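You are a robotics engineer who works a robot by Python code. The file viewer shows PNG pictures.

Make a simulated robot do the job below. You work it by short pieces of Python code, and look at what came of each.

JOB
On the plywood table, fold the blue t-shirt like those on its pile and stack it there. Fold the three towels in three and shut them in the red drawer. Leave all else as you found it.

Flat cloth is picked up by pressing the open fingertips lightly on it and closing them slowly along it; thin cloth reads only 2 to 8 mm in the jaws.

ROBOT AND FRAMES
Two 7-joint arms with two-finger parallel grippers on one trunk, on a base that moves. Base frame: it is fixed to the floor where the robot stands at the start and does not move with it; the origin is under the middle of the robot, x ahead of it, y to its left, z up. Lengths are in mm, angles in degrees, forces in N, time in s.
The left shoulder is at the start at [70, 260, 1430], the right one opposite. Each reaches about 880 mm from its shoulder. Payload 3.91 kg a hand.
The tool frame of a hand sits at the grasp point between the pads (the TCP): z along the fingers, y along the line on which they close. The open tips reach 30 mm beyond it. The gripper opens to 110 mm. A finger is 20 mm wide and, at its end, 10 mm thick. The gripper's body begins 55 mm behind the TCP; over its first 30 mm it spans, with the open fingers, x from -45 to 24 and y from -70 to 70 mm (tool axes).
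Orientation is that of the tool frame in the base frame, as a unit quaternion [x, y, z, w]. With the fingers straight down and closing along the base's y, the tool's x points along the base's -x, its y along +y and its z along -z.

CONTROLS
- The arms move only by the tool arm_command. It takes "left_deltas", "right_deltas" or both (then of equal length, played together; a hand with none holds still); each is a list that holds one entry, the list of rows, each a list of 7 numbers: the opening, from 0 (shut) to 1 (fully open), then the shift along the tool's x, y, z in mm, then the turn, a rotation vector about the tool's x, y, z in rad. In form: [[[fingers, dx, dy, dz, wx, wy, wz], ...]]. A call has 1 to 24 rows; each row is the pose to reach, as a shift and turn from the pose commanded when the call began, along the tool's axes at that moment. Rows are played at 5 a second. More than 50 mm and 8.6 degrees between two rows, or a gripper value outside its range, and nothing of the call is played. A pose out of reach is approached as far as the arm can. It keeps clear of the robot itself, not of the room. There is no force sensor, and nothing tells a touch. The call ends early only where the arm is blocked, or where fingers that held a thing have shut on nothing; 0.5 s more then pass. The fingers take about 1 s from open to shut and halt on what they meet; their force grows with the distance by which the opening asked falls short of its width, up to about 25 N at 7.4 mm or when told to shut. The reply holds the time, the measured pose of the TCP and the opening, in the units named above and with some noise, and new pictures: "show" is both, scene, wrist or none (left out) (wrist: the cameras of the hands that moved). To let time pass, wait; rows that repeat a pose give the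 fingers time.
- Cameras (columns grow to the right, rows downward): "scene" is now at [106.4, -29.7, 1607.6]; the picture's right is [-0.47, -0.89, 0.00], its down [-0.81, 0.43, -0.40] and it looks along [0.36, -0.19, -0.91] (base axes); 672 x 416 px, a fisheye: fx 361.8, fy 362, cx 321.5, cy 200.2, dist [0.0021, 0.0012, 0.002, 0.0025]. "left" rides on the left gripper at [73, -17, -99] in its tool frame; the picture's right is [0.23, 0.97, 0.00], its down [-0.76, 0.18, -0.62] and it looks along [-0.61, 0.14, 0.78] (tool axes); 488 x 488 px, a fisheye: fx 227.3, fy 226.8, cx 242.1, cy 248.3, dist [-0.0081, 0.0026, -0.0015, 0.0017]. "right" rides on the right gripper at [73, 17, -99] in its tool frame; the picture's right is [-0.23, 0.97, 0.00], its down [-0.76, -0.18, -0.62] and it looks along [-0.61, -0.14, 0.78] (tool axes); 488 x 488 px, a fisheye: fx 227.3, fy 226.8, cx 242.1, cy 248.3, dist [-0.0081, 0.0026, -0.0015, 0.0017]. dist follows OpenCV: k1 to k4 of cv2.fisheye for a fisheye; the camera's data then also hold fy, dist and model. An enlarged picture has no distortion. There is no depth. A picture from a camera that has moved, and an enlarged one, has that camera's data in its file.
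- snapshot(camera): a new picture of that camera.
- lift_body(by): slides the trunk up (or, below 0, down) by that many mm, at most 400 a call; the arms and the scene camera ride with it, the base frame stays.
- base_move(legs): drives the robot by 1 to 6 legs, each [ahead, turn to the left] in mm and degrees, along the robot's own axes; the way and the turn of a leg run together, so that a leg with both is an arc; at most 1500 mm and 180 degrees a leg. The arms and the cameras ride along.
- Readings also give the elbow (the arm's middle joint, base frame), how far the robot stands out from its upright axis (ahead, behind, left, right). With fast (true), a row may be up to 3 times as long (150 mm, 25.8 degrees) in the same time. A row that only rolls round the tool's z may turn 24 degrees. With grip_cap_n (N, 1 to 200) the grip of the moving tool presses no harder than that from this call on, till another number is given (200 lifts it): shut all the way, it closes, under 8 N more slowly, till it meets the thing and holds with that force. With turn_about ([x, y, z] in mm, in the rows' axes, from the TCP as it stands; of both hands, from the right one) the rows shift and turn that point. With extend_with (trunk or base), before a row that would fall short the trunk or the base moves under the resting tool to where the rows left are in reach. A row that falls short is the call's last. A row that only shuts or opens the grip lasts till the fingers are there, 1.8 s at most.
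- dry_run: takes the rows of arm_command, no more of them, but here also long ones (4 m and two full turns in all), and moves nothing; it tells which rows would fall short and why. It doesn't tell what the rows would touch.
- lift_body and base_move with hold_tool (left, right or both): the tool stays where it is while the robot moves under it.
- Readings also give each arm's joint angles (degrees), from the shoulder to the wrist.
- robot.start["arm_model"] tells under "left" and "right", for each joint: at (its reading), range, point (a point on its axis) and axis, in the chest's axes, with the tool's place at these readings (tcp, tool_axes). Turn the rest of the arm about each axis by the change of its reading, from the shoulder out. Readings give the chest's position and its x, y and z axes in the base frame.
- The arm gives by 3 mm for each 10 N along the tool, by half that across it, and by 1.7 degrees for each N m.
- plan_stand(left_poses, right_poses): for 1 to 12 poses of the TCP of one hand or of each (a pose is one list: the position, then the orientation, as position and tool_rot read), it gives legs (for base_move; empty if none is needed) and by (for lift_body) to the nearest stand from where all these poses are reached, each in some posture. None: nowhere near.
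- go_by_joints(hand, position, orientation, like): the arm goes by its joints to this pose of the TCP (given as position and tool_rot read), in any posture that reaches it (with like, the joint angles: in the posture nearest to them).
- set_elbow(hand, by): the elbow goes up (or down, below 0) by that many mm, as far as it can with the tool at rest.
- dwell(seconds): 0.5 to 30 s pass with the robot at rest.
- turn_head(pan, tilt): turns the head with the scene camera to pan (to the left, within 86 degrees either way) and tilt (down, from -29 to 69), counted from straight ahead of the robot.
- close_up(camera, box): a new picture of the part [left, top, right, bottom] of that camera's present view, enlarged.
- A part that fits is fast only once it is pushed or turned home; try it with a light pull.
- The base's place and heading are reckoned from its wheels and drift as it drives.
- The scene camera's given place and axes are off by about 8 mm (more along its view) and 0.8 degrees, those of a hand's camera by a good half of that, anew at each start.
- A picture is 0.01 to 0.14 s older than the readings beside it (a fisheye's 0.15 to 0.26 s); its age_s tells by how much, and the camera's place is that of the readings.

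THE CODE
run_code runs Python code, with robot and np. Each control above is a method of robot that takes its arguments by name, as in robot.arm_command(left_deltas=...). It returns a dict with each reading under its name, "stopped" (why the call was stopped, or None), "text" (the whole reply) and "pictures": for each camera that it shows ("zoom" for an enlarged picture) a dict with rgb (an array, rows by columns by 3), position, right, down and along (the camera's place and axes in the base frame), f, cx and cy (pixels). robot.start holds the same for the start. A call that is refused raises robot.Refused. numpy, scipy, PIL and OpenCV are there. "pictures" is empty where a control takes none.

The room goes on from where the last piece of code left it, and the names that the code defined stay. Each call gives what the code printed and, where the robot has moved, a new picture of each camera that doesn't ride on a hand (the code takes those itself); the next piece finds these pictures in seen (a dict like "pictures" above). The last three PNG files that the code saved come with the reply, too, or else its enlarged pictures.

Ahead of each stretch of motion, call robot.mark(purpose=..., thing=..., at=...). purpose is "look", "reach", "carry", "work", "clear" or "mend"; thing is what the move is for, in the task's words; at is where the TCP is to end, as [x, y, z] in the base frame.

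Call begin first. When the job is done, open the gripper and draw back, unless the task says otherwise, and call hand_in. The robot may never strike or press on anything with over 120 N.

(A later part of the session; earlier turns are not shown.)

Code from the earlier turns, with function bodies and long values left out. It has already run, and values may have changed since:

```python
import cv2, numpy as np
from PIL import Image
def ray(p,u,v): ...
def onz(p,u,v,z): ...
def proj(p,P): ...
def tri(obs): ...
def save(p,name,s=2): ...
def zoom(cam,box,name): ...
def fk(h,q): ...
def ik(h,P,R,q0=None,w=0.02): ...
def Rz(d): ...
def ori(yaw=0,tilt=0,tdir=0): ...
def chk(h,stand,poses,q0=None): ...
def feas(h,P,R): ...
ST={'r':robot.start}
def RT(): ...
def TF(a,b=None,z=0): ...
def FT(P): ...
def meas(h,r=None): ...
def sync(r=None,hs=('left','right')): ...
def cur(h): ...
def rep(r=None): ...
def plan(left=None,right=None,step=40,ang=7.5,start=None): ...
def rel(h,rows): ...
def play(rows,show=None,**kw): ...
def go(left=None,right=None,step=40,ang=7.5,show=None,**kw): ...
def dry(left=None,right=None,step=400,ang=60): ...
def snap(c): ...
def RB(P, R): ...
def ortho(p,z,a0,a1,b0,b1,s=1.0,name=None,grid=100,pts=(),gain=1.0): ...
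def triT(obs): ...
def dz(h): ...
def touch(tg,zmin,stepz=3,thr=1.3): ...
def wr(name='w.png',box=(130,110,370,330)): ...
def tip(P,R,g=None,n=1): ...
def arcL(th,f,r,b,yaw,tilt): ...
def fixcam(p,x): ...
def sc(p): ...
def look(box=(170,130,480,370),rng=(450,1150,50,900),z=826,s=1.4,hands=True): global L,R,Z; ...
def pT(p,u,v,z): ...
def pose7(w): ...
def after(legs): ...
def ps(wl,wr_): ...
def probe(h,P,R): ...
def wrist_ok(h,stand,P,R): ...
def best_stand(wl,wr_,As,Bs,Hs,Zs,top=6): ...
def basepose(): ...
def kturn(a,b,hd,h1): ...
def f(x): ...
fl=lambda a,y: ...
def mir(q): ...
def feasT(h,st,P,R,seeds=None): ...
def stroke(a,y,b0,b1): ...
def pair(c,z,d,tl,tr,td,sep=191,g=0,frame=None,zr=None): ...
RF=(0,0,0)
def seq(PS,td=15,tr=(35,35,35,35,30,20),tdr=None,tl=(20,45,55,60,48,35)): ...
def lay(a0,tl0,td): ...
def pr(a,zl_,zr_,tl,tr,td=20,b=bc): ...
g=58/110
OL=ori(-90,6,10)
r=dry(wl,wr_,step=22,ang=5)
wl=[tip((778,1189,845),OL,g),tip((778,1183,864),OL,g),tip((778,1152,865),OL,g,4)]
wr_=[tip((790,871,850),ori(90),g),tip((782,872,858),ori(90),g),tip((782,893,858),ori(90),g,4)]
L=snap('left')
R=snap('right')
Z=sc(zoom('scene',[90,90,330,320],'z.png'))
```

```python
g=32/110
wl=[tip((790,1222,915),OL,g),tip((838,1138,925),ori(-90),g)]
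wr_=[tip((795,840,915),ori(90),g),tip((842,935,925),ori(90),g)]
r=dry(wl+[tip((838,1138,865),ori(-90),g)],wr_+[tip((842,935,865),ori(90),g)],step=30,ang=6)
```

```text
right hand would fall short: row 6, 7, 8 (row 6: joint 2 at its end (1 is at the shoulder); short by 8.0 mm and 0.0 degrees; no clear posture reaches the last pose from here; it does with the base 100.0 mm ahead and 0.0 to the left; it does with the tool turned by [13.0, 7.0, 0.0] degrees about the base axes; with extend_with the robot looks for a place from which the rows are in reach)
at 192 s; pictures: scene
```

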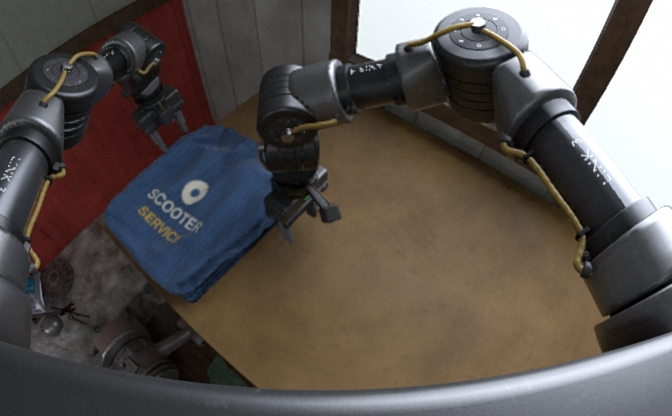

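```python
print(rep() if True else '')
S=snap('scene')
save(S,'s.png',2)
```

```text
left T [ 776.6 1223.1  895.4] dev [ 1.7 -1.4 -0.4] angdev 0.2 w 57.6 q [88, 17, -129, 32, -58, 32, -11]
right T [782.4 834.  888.7] dev [ 0.4 -1.  -1.3] angdev 0.3 w 58.1 q [92, -10, -114, 82, -66, 5, 130]
t 192.0 base T [436.5 506.8] hd 37.4 chest z 1250.1 stopped None
None
at 192 s; pictures: s.png
```

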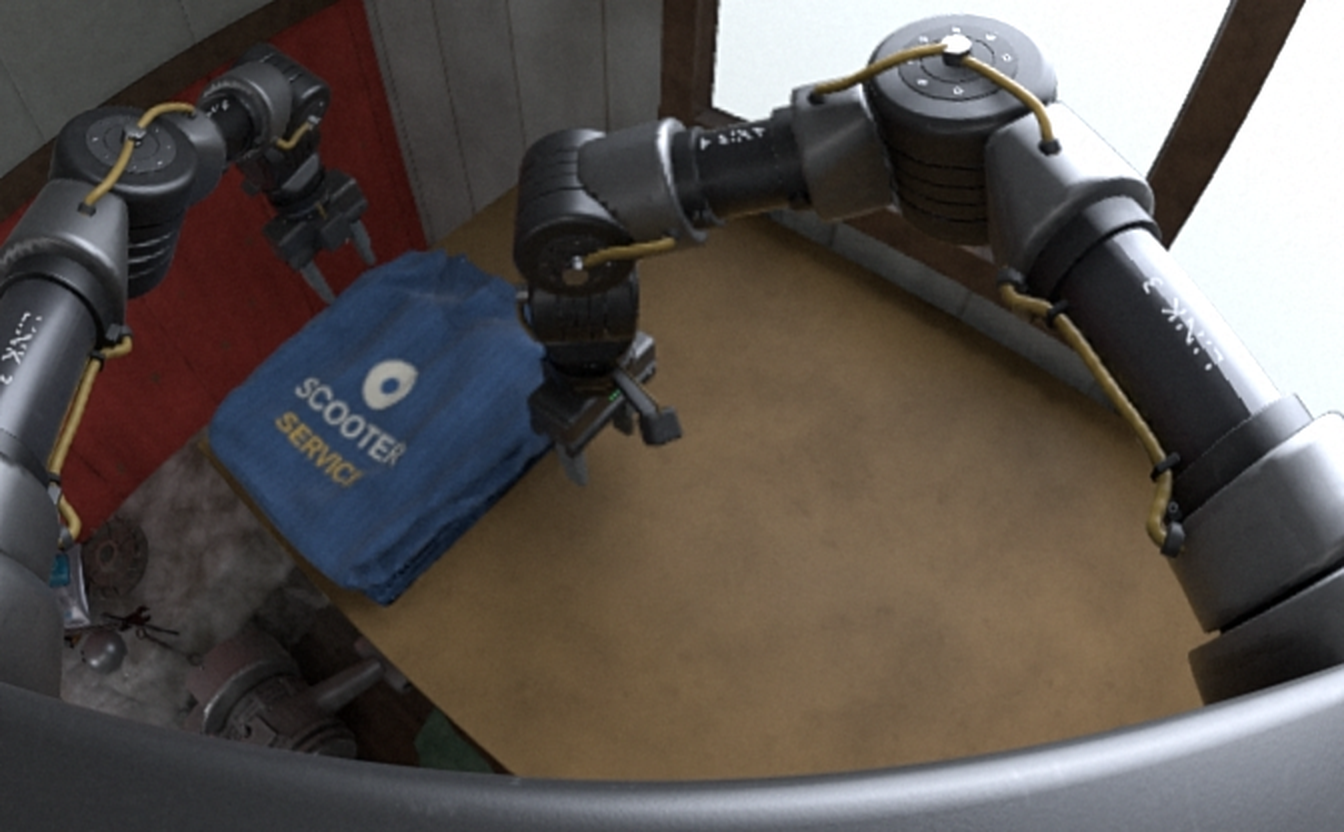

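```python
look(box=(80,100,320,320),rng=(470,950,780,1280),z=880,s=2)
```

```text
at 192 s; pictures: z.png, o.png, w.png
```

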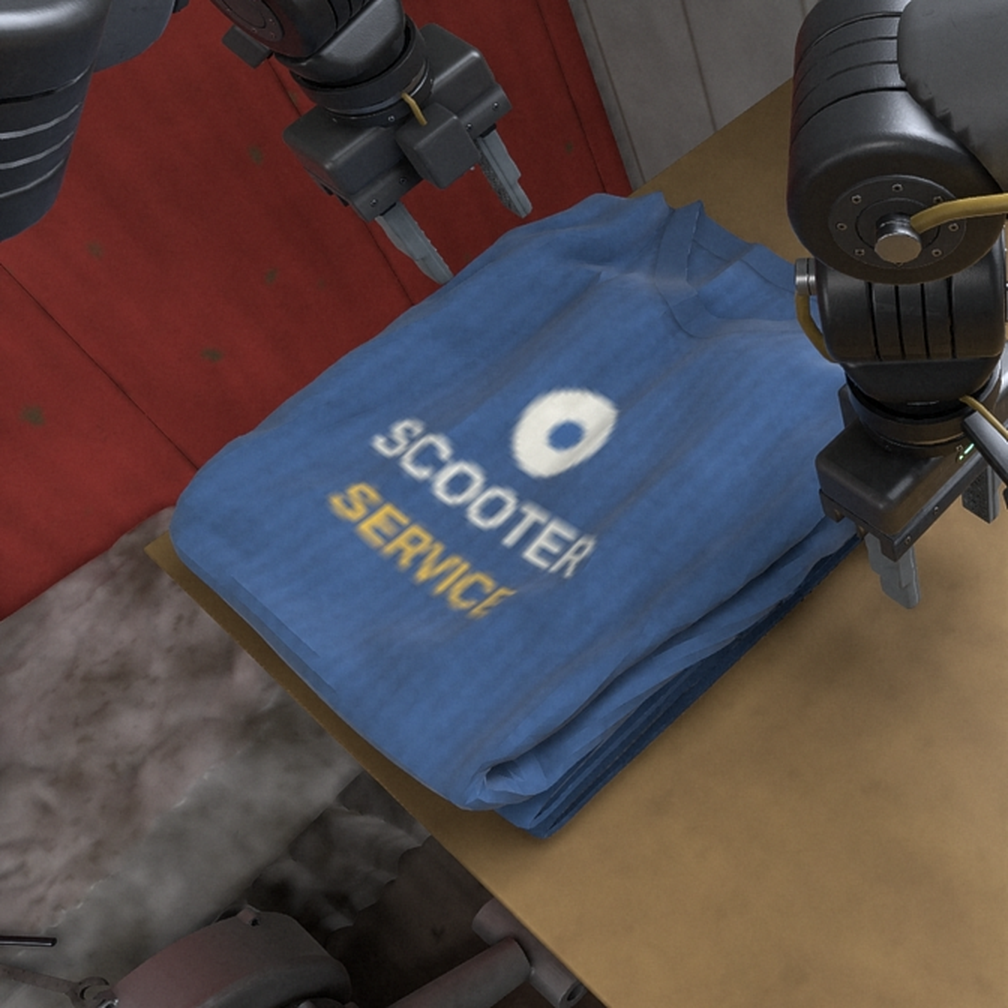

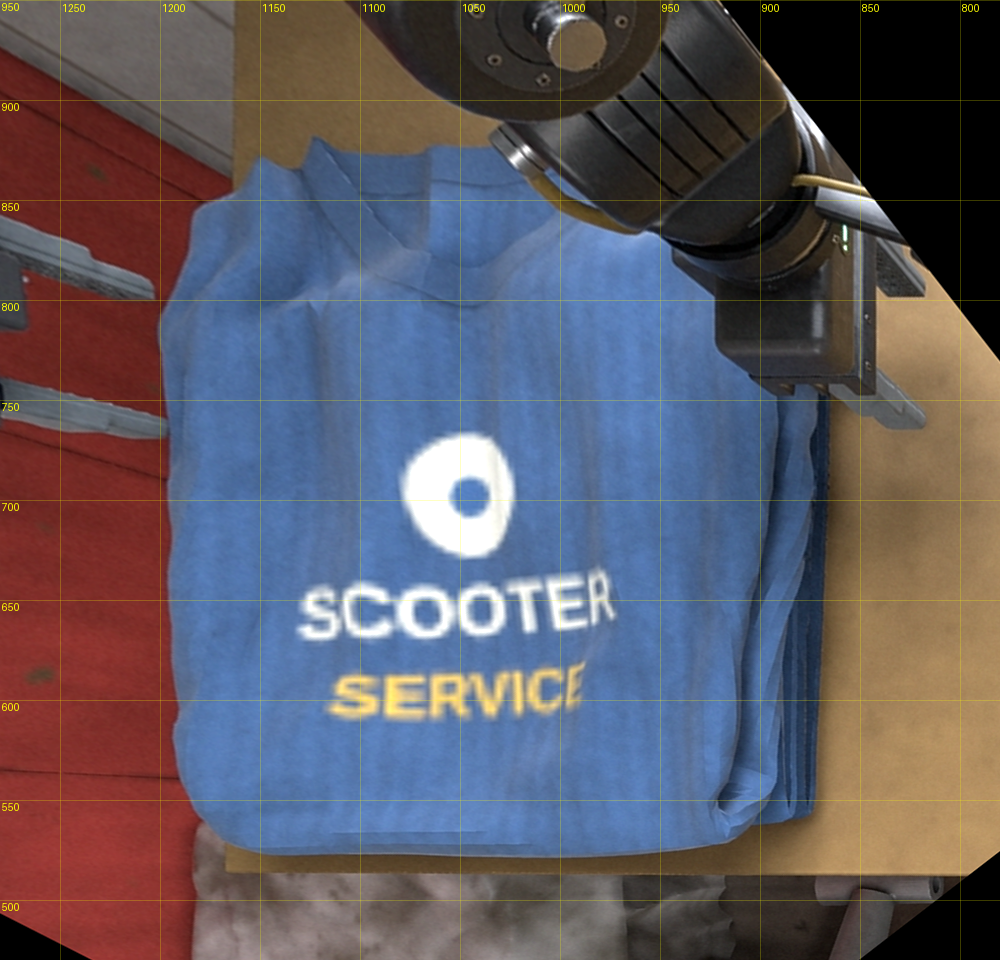

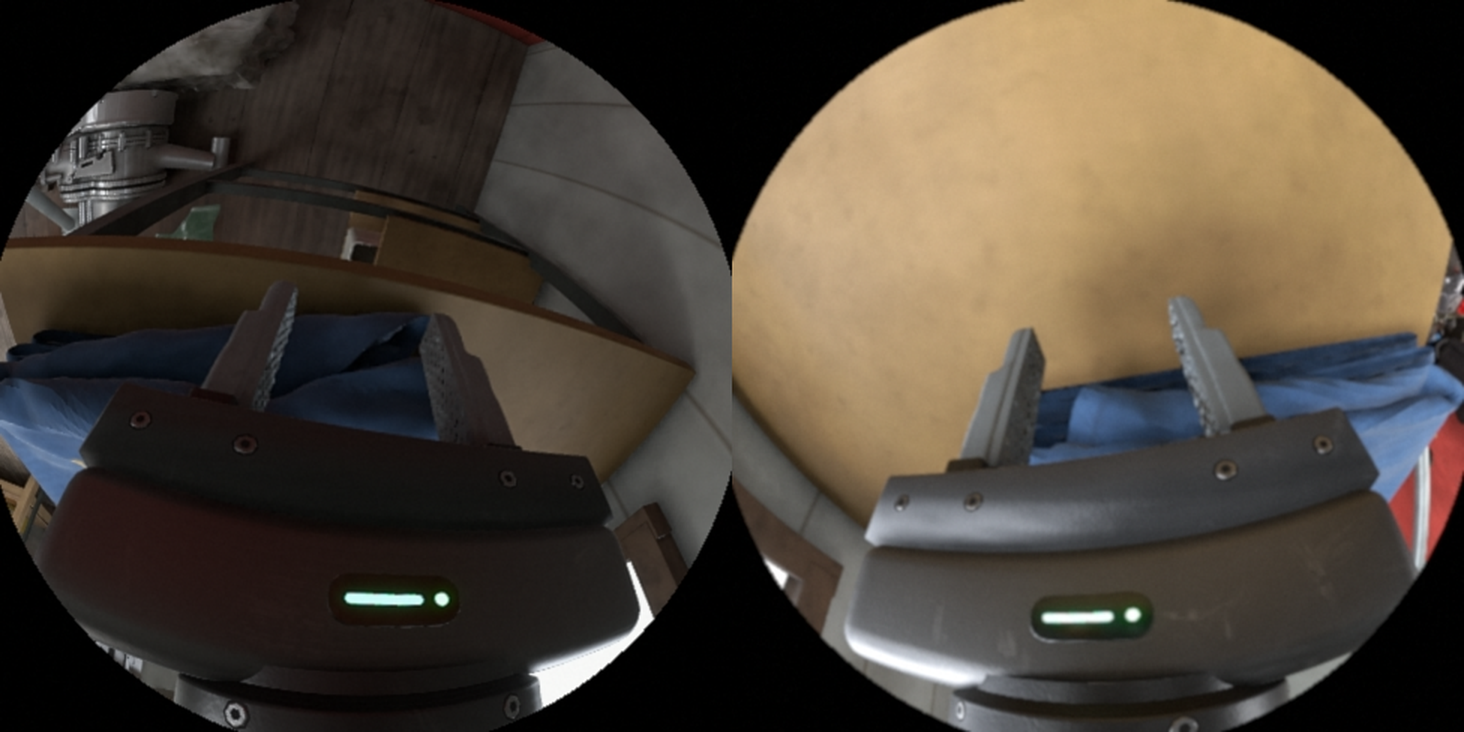

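```python
print(RF)
g0=32/110
RL=ori(-90); RR=ori(90,14,90)
wl=[tip((790,1205,915),ori(-90,3,10),.45),tip((838,1140,905),RL,g0),tip((838,1140,850),RL,g0)]
wr_=[tip((795,850,915),ori(90,5,90),.45),tip((842,935,905),RR,g0),tip((842,935,850),RR,g0)]
r=dry(wl,wr_)
for z,t in ((1000,20),(1150,45),(1370,80)):
    l,rr=pair((840,1037),z,90,t,t,50,sep=203)
    r=dry([l],[rr])
```

```text
(0, 0, 0)
every row is in reach
every row is in reach
every row is in reach
every row is in reach
at 192 s; pictures: scene
```

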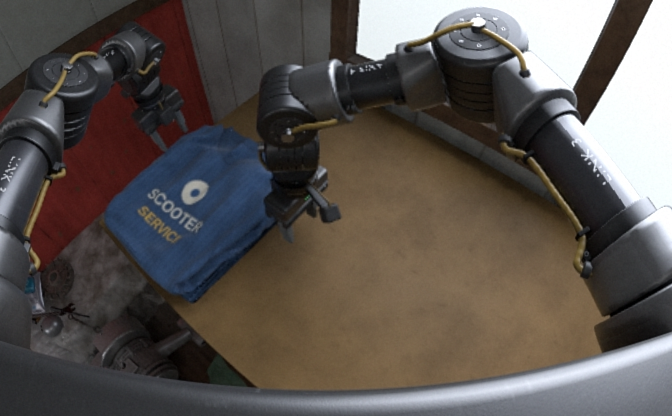

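```python
robot.mark(purpose='mend',thing='blue t-shirt',at=TF(838,1140,885).tolist())
wl=[tip((790,1205,912),ori(-90,3,10),.45),tip((838,1140,897),RL,g0)]
wr_=[tip((795,850,912),ori(90,5,90),.45),tip((842,935,897),RR,g0)]
r=go(wl,wr_,step=30)
look(box=(80,100,320,320),rng=(470,950,780,1280),z=870,s=2)
```

```text
left T [ 838.8 1138.6  927.3] dev [ 0.8 -1.4  0.3] angdev 0.3 w 32.4 q [90, 2, -137, 26, -65, 41, -4]
right T [842.3 926.5 925. ] dev [ 0.3 -1.2 -1.1] angdev 0.4 w 32.2 q [93, -10, -113, 67, -57, 6, 118]
t 193.8 base T [436.5 506.8] hd 37.4 chest z 1248.8 stopped None
at 194 s; pictures: scene, z.png, o.png, w.png
```

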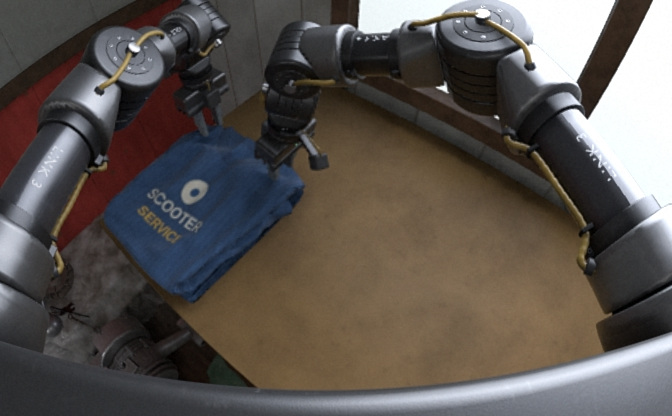

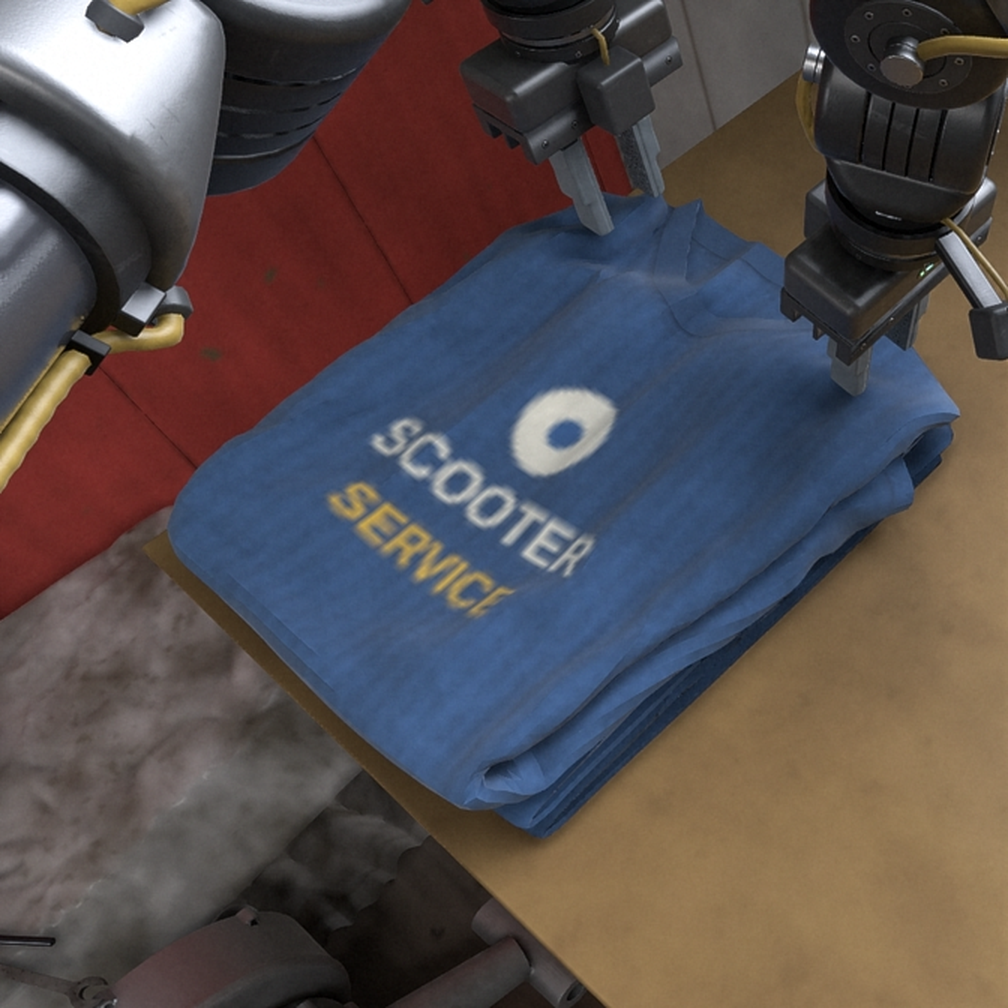

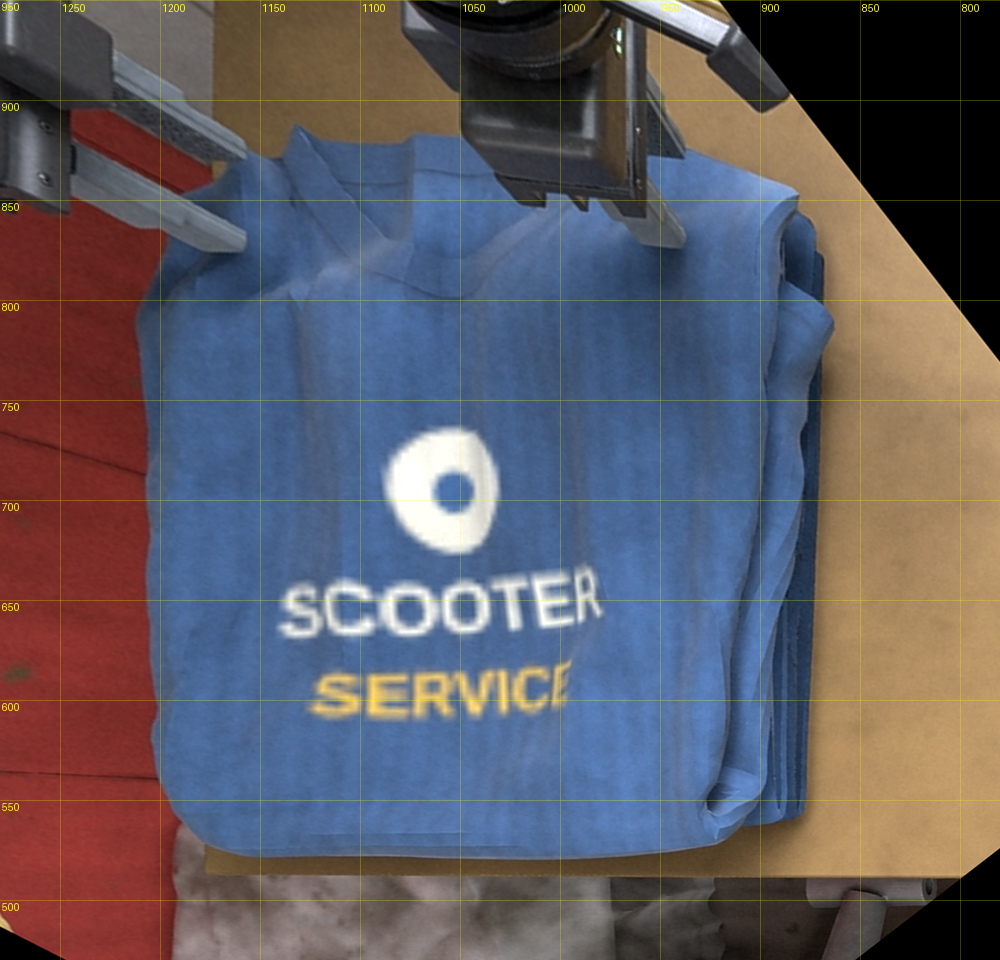

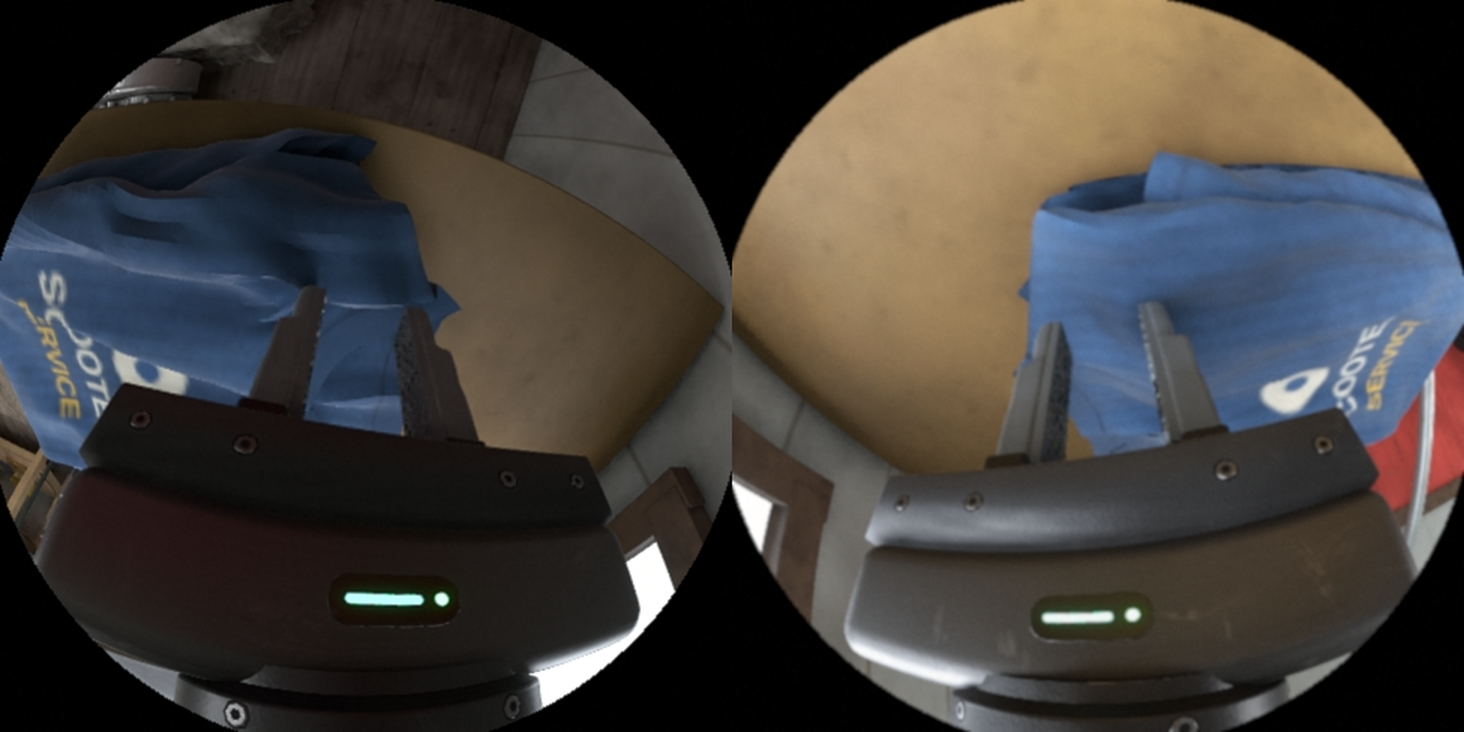

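```python
touch({'left':(840,1143,893),'right':(843,929,893)},zmin=876,stepz=3,thr=1.0)
rep()
wr('w.png',(110,90,390,330))
```

```text
left 893.0 lag 1.1 None
right 893.0 lag 2.5 None
left T [ 841.6 1140.7  894.1] dev [ 1.6 -2.3  1.1] angdev 0.4 w 31.4 q [86, 0, -146, 21, -56, 48, 1]
right T [843.7 927.5 895.5] dev [ 0.7 -1.5  2.5] angdev 0.2 w 32.2 q [90, -11, -114, 64, -55, 5, 115]
t 195.3 base T [436.5 506.8] hd 37.4 chest z 1248.9 stopped None
at 195 s; pictures: scene, w.png
```

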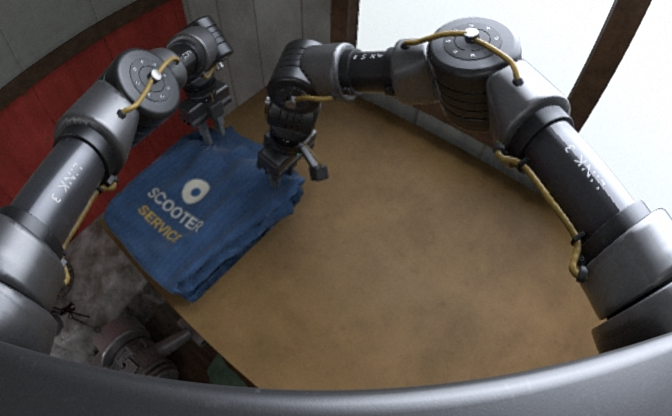

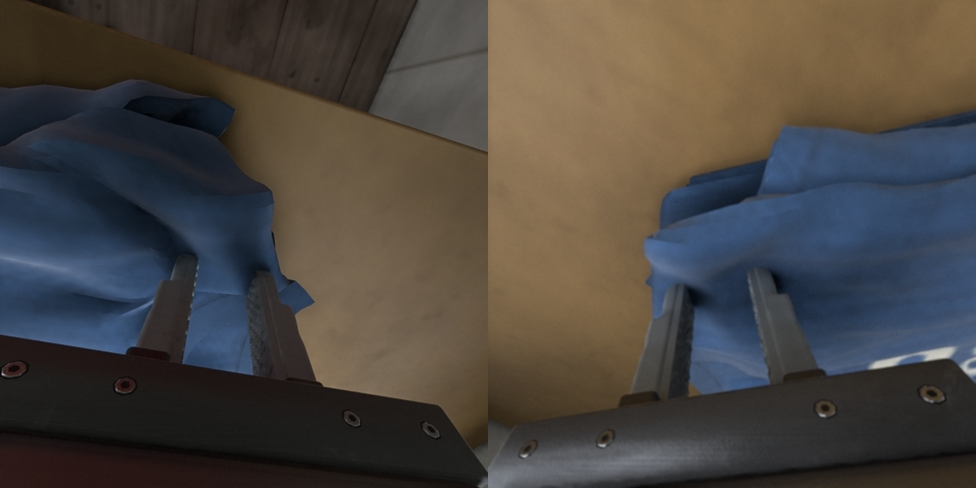

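```python
pl=np.array([840,1143,891.]); pr=np.array([843,929,894.])
r=go([(pl,None,None),(pl+[-12,0,0],None,0,8),(pl+[-12,0,0],None,0,2)],[(pr,None,None),(pr+[-12,0,0],None,0,8),(pr+[-12,0,0],None,0,2)])
r=go([(pl+[-20,-1,75],None,0,4)],[(pr+[-20,2,75],None,0,4)])
look(box=(80,70,330,320),rng=(470,950,780,1280),z=870,s=2)
```

```text
left T [ 830.6 1140.6  893.2] dev [ 2.6 -2.4  2.2] angdev 0.4 w 3.1 q [86, 2, -136, 23, -64, 40, -6]
right T [833.1 927.2 895.5] dev [ 2.1 -1.8  1.5] angdev 0.3 w 4.3 q [90, -12, -116, 65, -54, 4, 118]
t 197.6 base T [436.5 506.8] hd 37.4 chest z 1248.8 stopped None
left T [ 821.4 1140.3  965.6] dev [ 1.4 -1.7 -0.4] angdev 0.4 w 3.1 q [95, 9, -123, 35, -75, 29, -9]
right T [823.2 930.  968.7] dev [ 0.2 -1.  -0.3] angdev 0.1 w 4.3 q [98, -10, -109, 70, -61, 7, 121]
t 199.7 base T [436.5 506.8] hd 37.4 chest z 1248.7 stopped None
at 200 s; pictures: scene, z.png, o.png, w.png
```

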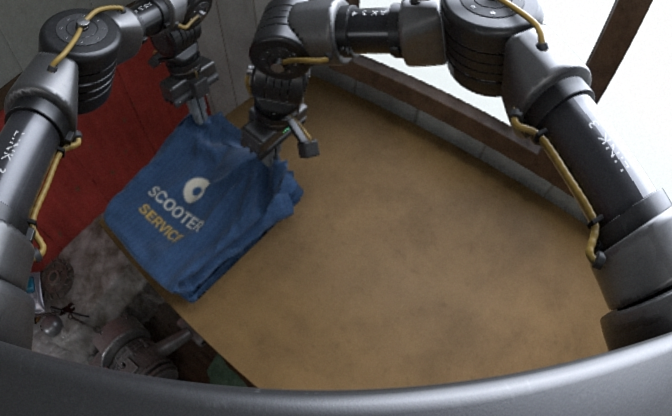

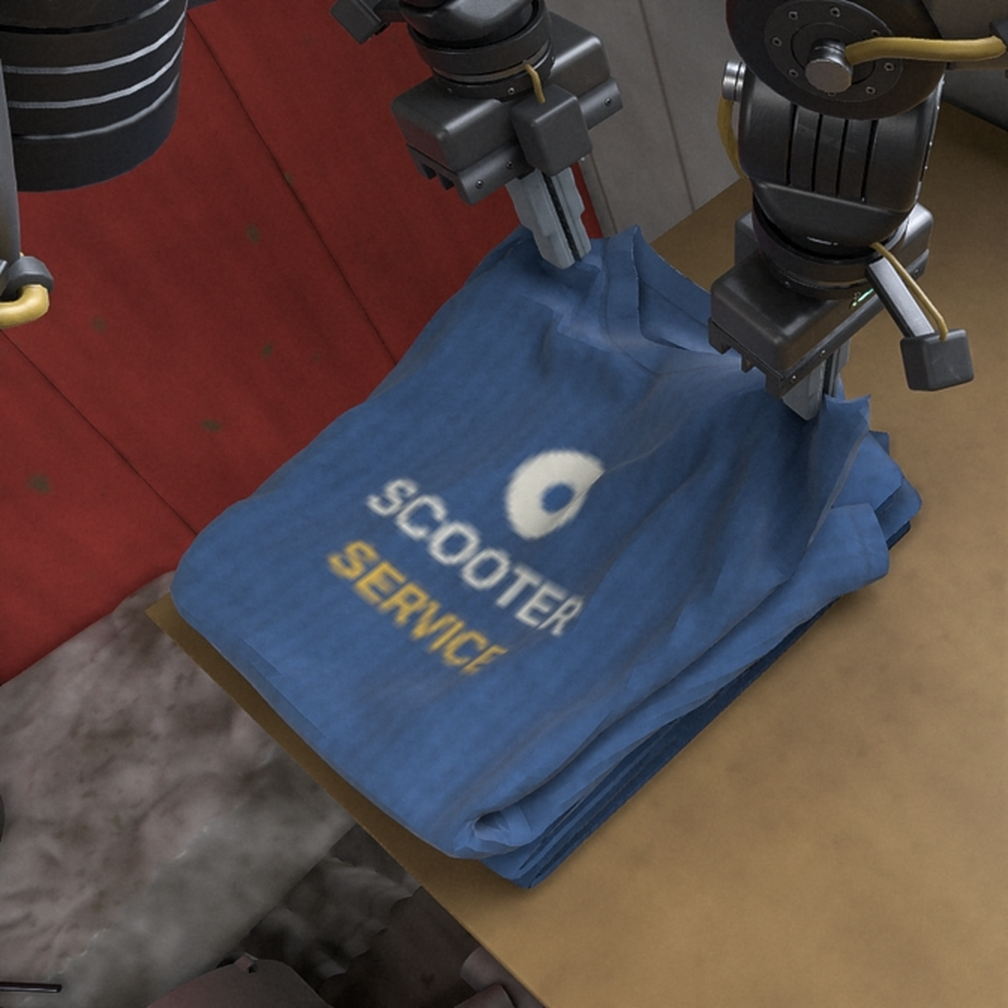

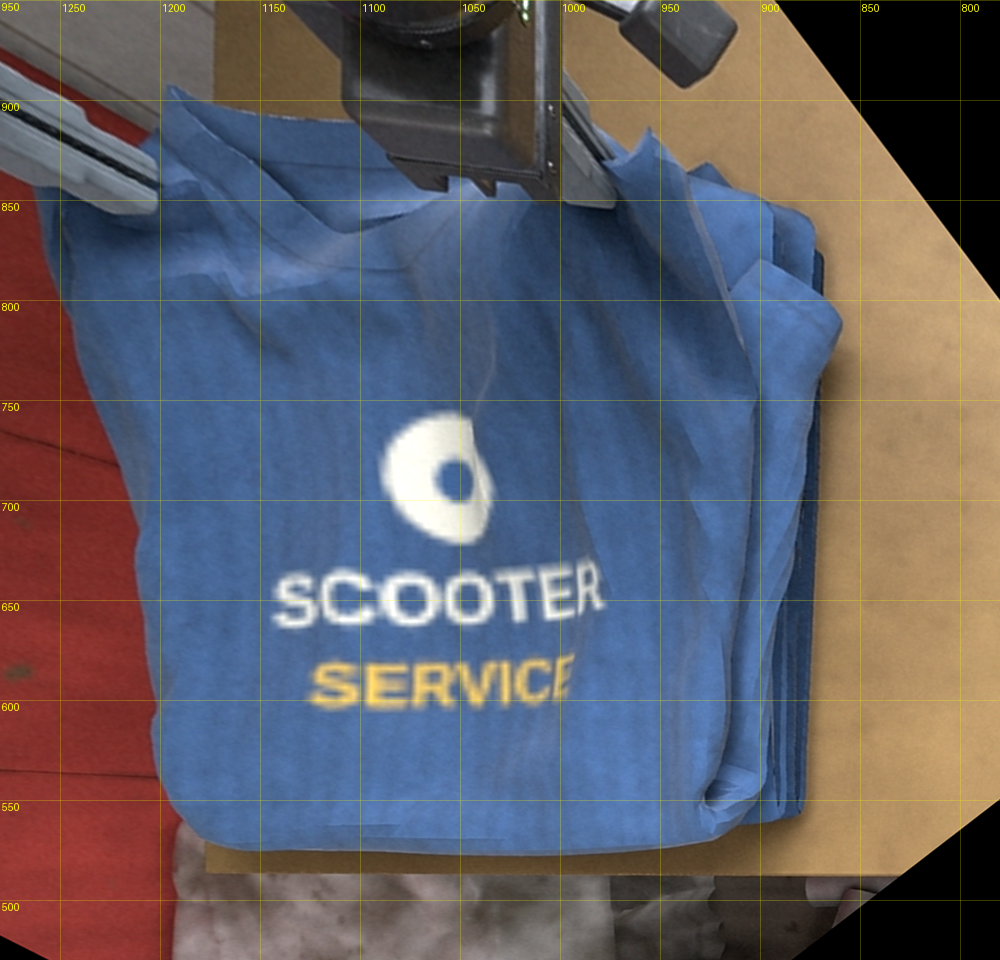

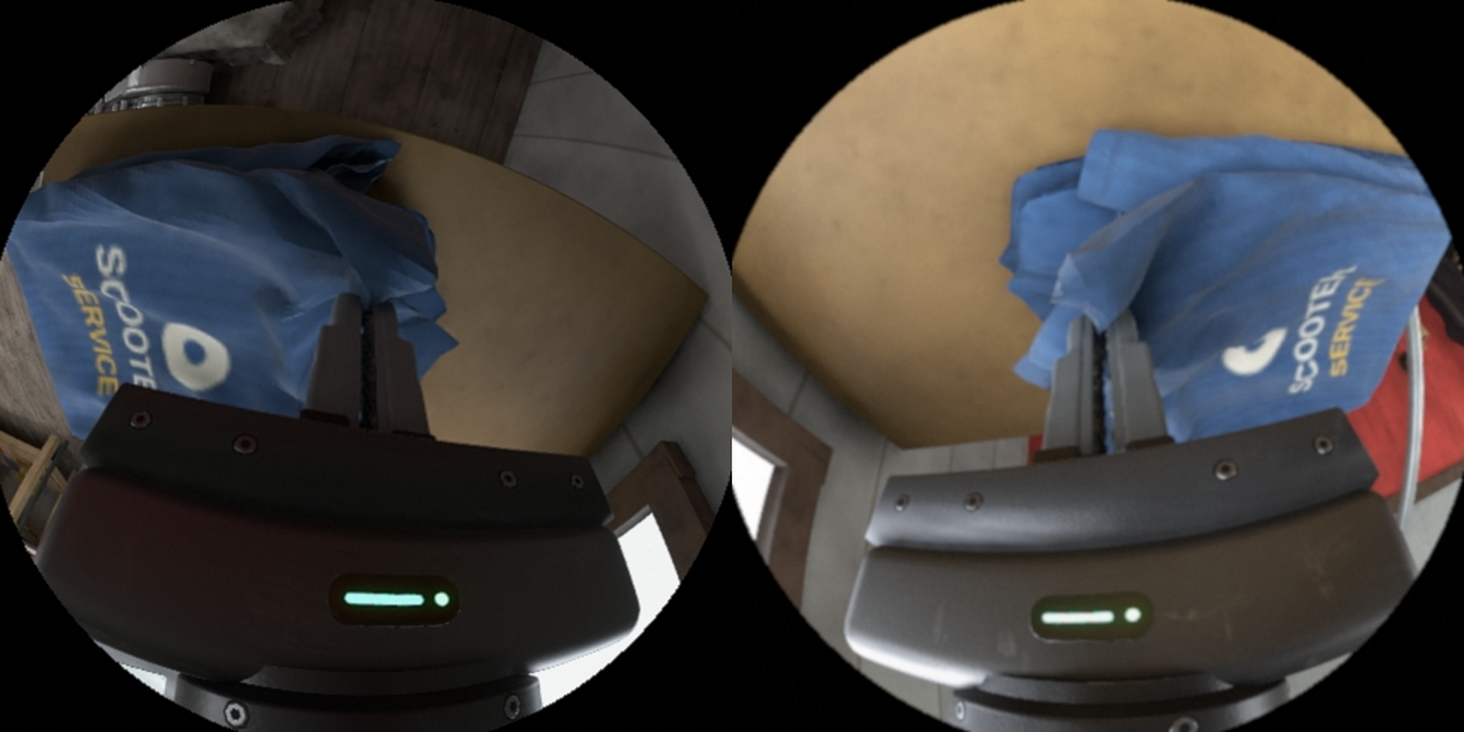

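```python
for t in (25,35,45,55):
  for c in ((820,1036),(800,1000)):
    wl=[];wr_=[]
    for s in (0.33,0.66,1):
        z=935+(1350-935)*s; cc=np.array([821,1039])*(1-s)+np.array(c)*s
        l,rr=pair(cc,z,90,t*s,14+(t-14)*s,50,sep=203)
        wl.append(l);wr_.append(rr)
    print(t,c,end=' '); r=dry(wl,wr_,step=60,ang=20)
```

```text
25 (820, 1036) right hand would fall short: row 8, 9 (row 8: the arm would meet the robot's body; short by 34.0 mm and 1.0 degrees; the last pose is in reach with the trunk moved by 100.0 mm; with extend_with the robot looks for a place from which the rows are in reach)
25 (800, 1000) every row is in reach
35 (820, 1036) every row is in reach
35 (800, 1000) every row is in reach
45 (820, 1036) every row is in reach
45 (800, 1000) every row is in reach
55 (820, 1036) every row is in reach
55 (800, 1000) every row is in reach
at 200 s; pictures: scene
```

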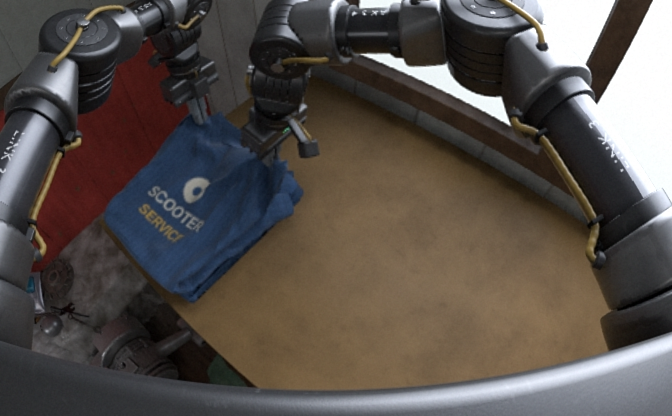

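```python
robot.mark(purpose='mend',thing='blue t-shirt',at=TF(800,1020,1555).tolist())
r=robot.lift_body(by=180); sync(r); rep()
P0=cur('left')[0][2]-30; print(P0)
wl=[];wr_=[]
for s in (0.33,0.66,1):
    z=P0+(1535-P0)*s; cc=np.array([821,1039])*(1-s)+np.array((805,1020))*s
    l,rr=pair(cc,z,90,32*s,14+(32-14)*s,90-40*s,sep=203)
    wl.append(l);wr_.append(rr)
r=dry(wl,wr_,step=40,ang=20)
S=snap('scene'); save(S,'s.png',1.5)
if 'every row' in r['text'] and ST['r']['left opening']>1.5 if 'left opening' in ST['r'] else False: pass
print([k for k in ST['r'].keys()])
```

```text
left T [ 821.7 1141.3 1144.7] dev [0. 0. 0.] angdev 0.0 w 3.1 q [96, 9, -125, 37, -73, 31, -7]
right T [ 822.9  930.5 1146.9] dev [0. 0. 0.] angdev 0.0 w 4.3 q [98, -11, -111, 70, -59, 8, 122]
t 202.7 base T [436.5 506.8] hd 37.4 chest z 1427.9 stopped None
1114.6999999999998
every row is in reach
['stopped', 'text', 't', 'left_position', 'left_tool_rot', 'left_width', 'left_joint angles', 'left_elbow', 'right_position', 'right_tool_rot', 'right_width', 'right_joint angles', 'right_elbow', 'trunk travel left (down, up)', 'robot x, y, heading', 'stands out', 'chest position', 'chest axes', 'head pan, tilt', 'pictures']
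at 204 s; pictures: scene, s.png
```

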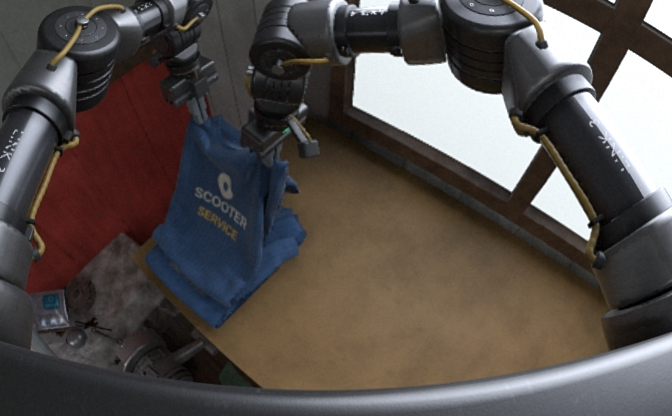

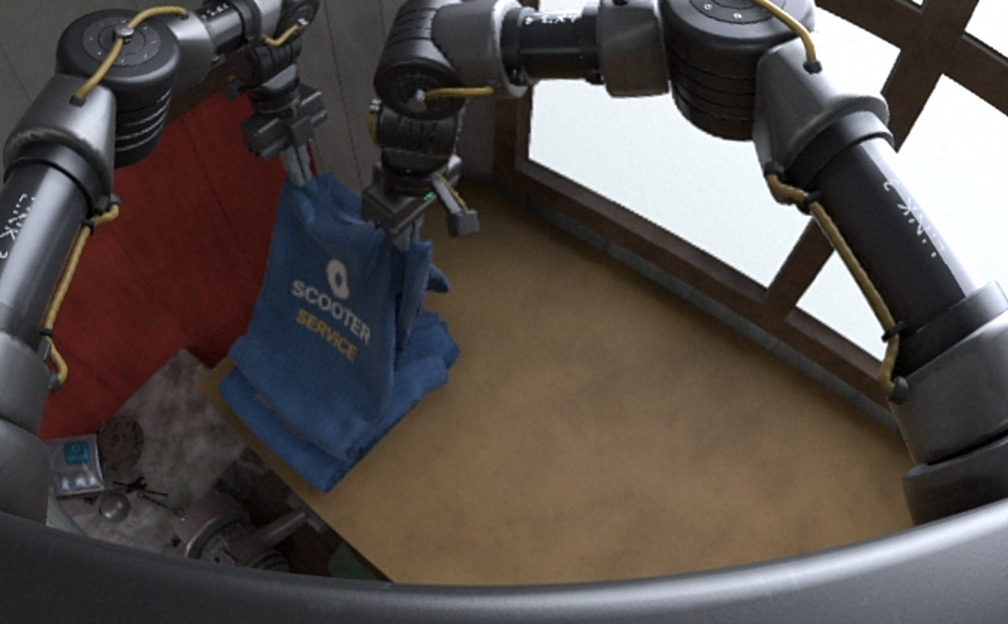

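```python
r=go(wl,wr_,step=30)
S=snap('scene'); save(S,'s.png',1.5)
L=snap('left'); R=snap('right')
Image.fromarray(np.hstack([L['rgb'],R['rgb']])).resize((1464,732),Image.LANCZOS).save('w.png')
```

```text
left T [ 793.9 1107.3 1561.9] dev [-0.9 -2.   1.5] angdev 0.4 w 3.1 q [144, 15, -127, 70, -74, 27, 11]
right T [ 793.9  905.6 1562.2] dev [-0.9 -0.7  1.8] angdev 0.4 w 4.1 q [148, -13, -108, 68, -70, 34, 124]
t 208.3 base T [436.5 506.8] hd 37.4 chest z 1427.2 stopped None
at 210 s; pictures: scene, s.png, w.png
```

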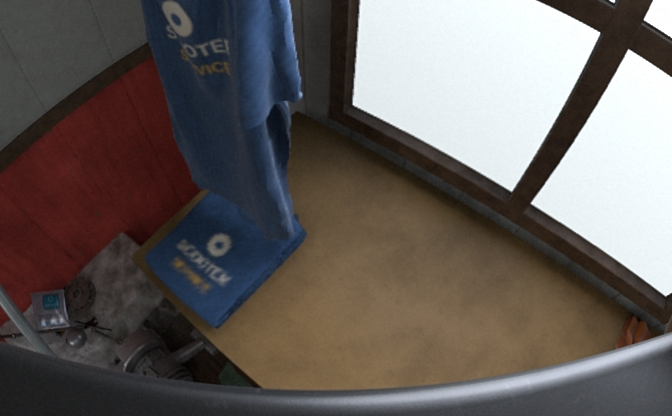

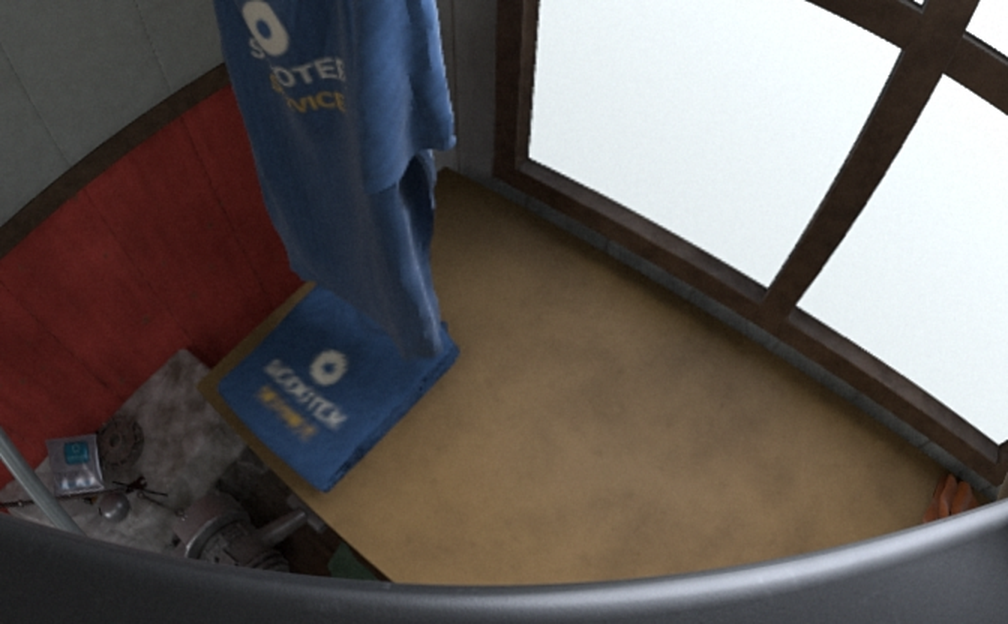

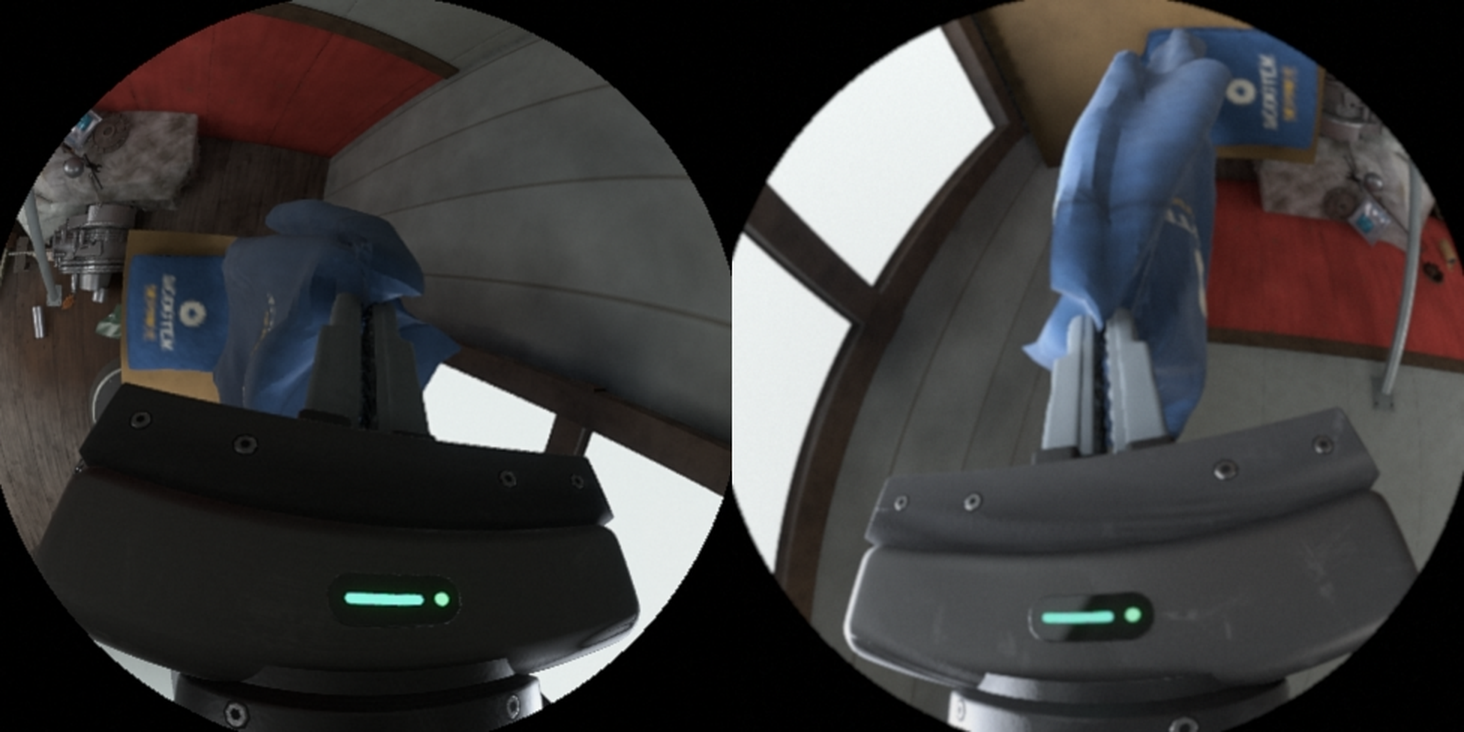

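```python
Z=sc(zoom('scene',[150,130,330,310],'z.png'))
Rz_=zoom('right',[180,0,380,200],'r.png')
print(ST['r']['trunk travel left (down, up)'], ST['r']['stands out'])
for x,z,t in ((690,1530,40),(690,1530,50),(690,1480,40),(690,1480,50),(600,1350,30),(500,1200,20),(400,1050,15),(330,900,10),(330,835,10),(280,835,0),(250,835,0),(420,835,45),(450,835,60)):
    l,rr=pair((x,-15),z,90,t,t,0,sep=203,frame=RF)
    print(x,z,t,end=' '); r=dry([l],[rr],step=100,ang=20)
```

```text
[-938.0, 2.0] [680.0, 280.0, 420.0, 330.0]
690 1530 40 every row is in reach
690 1530 50 every row is in reach
690 1480 40 every row is in reach
690 1480 50 every row is in reach
600 1350 30 every row is in reach
500 1200 20 every row is in reach
400 1050 15 every row is in reach
330 900 10 every row is in reach
330 835 10 every row is in reach
280 835 0 every row is in reach
250 835 0 every row is in reach
420 835 45 left hand would fall short: row 7, 8 (row 7: the arm would meet the other arm; short by 77.0 mm and 5.0 degrees; another posture of the arm reaches the last pose; with extend_with the robot looks for a place from which the rows are in reach)
right hand would fall short: row 7 (row 7: joint 3, 5 at its end (1 is at the shoulder); short by 23.0 mm and 2.0 degrees; another posture of the arm reaches the last pose; with extend_with the robot looks for a place from which the rows are in reach)
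450 835 60 left hand would fall short: row 6, 7, 8 (row 6: joint 3, 5 at its end (1 is at the shoulder); short by 48.0 mm and 3.0 degrees; another posture of the arm reaches the last pose; with extend_with the robot looks for a place from which the rows are in reach)
right hand would fall short: row 5, 6, 7, 8 (row 5: joint 2, 5, 7 at its end (1 is at the shoulder); short by 12.0 mm and 1.0 degrees; another posture of the arm reaches the last pose; with extend_with the robot looks for a place from which the rows are in reach)
at 211 s; pictures: scene, z.png, r.png
```

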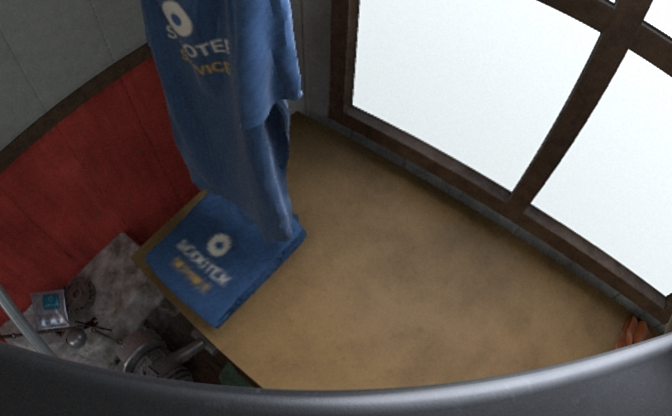

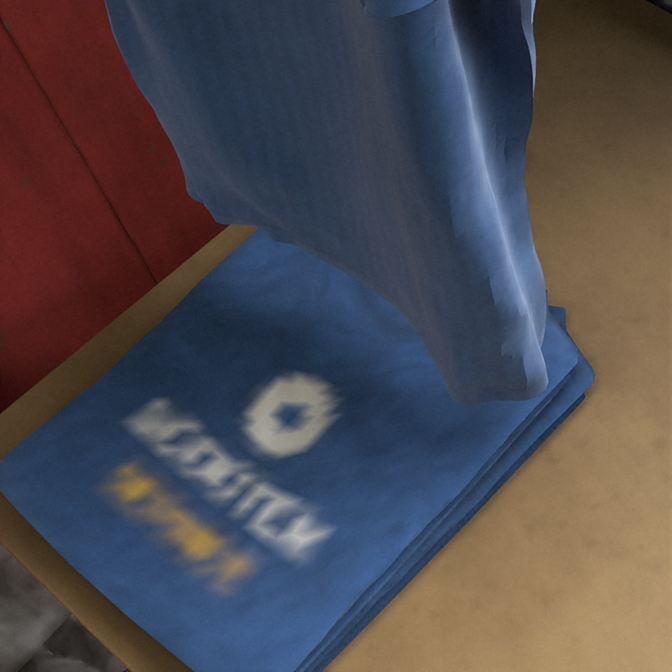

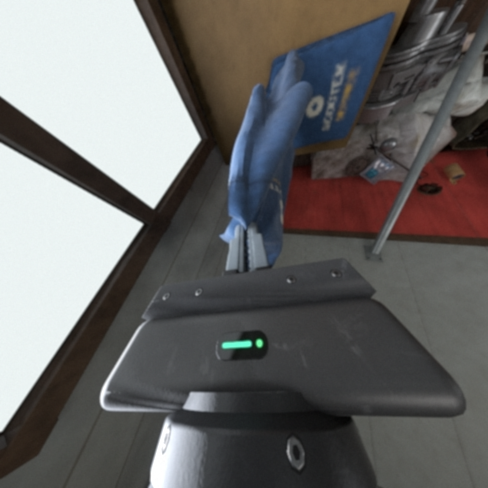

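```python
robot.mark(purpose='mend',thing='blue t-shirt',at=TF(1110,590,1570).tolist())
l,rr=pair((680,-15),1548,90,38,38,0,sep=203,frame=RF)
r=dry([l],[rr],step=25,ang=5)
if 'every row' in r['text']:
    r=go([l],[rr],step=25,ang=5)
    r=robot.base_move(legs=[[0,-basepose()[2]]]); sync(r); rep()
    S=snap('scene'); save(S,'s.png',1.5)
    L=snap('left'); R=snap('right')
    Image.fromarray(np.hstack([L['rgb'],R['rgb']])).resize((1464,732),Image.LANCZOS).save('w.png')
```

```text
every row is in reach
left T [ 910.2  975.5 1572. ] dev [ 0.8 -1.8  0.4] angdev 0.2 w 3.4 q [141, 0, -118, 63, -70, 24, 63]
right T [1033.6  816.1 1573.8] dev [0.8 0.1 2.2] angdev 0.2 w 3.8 q [145, 4, -125, 69, -63, 27, 66]
t 214.4 base T [436.5 506.8] hd 37.4 chest z 1427.6 stopped None
left T [1096.3  600.5 1572.1] dev [0. 0. 0.] angdev 0.0 w 3.1 q [141, 0, -118, 63, -71, 24, 63]
right T [1098.8  399.1 1573.1] dev [0. 0. 0.] angdev 0.0 w 3.8 q [144, 4, -125, 70, -63, 27, 66]
t 217.0 base T [435.9 507.3] hd 1.0 chest z 1427.6 stopped None
at 219 s; pictures: scene, s.png, w.png
```

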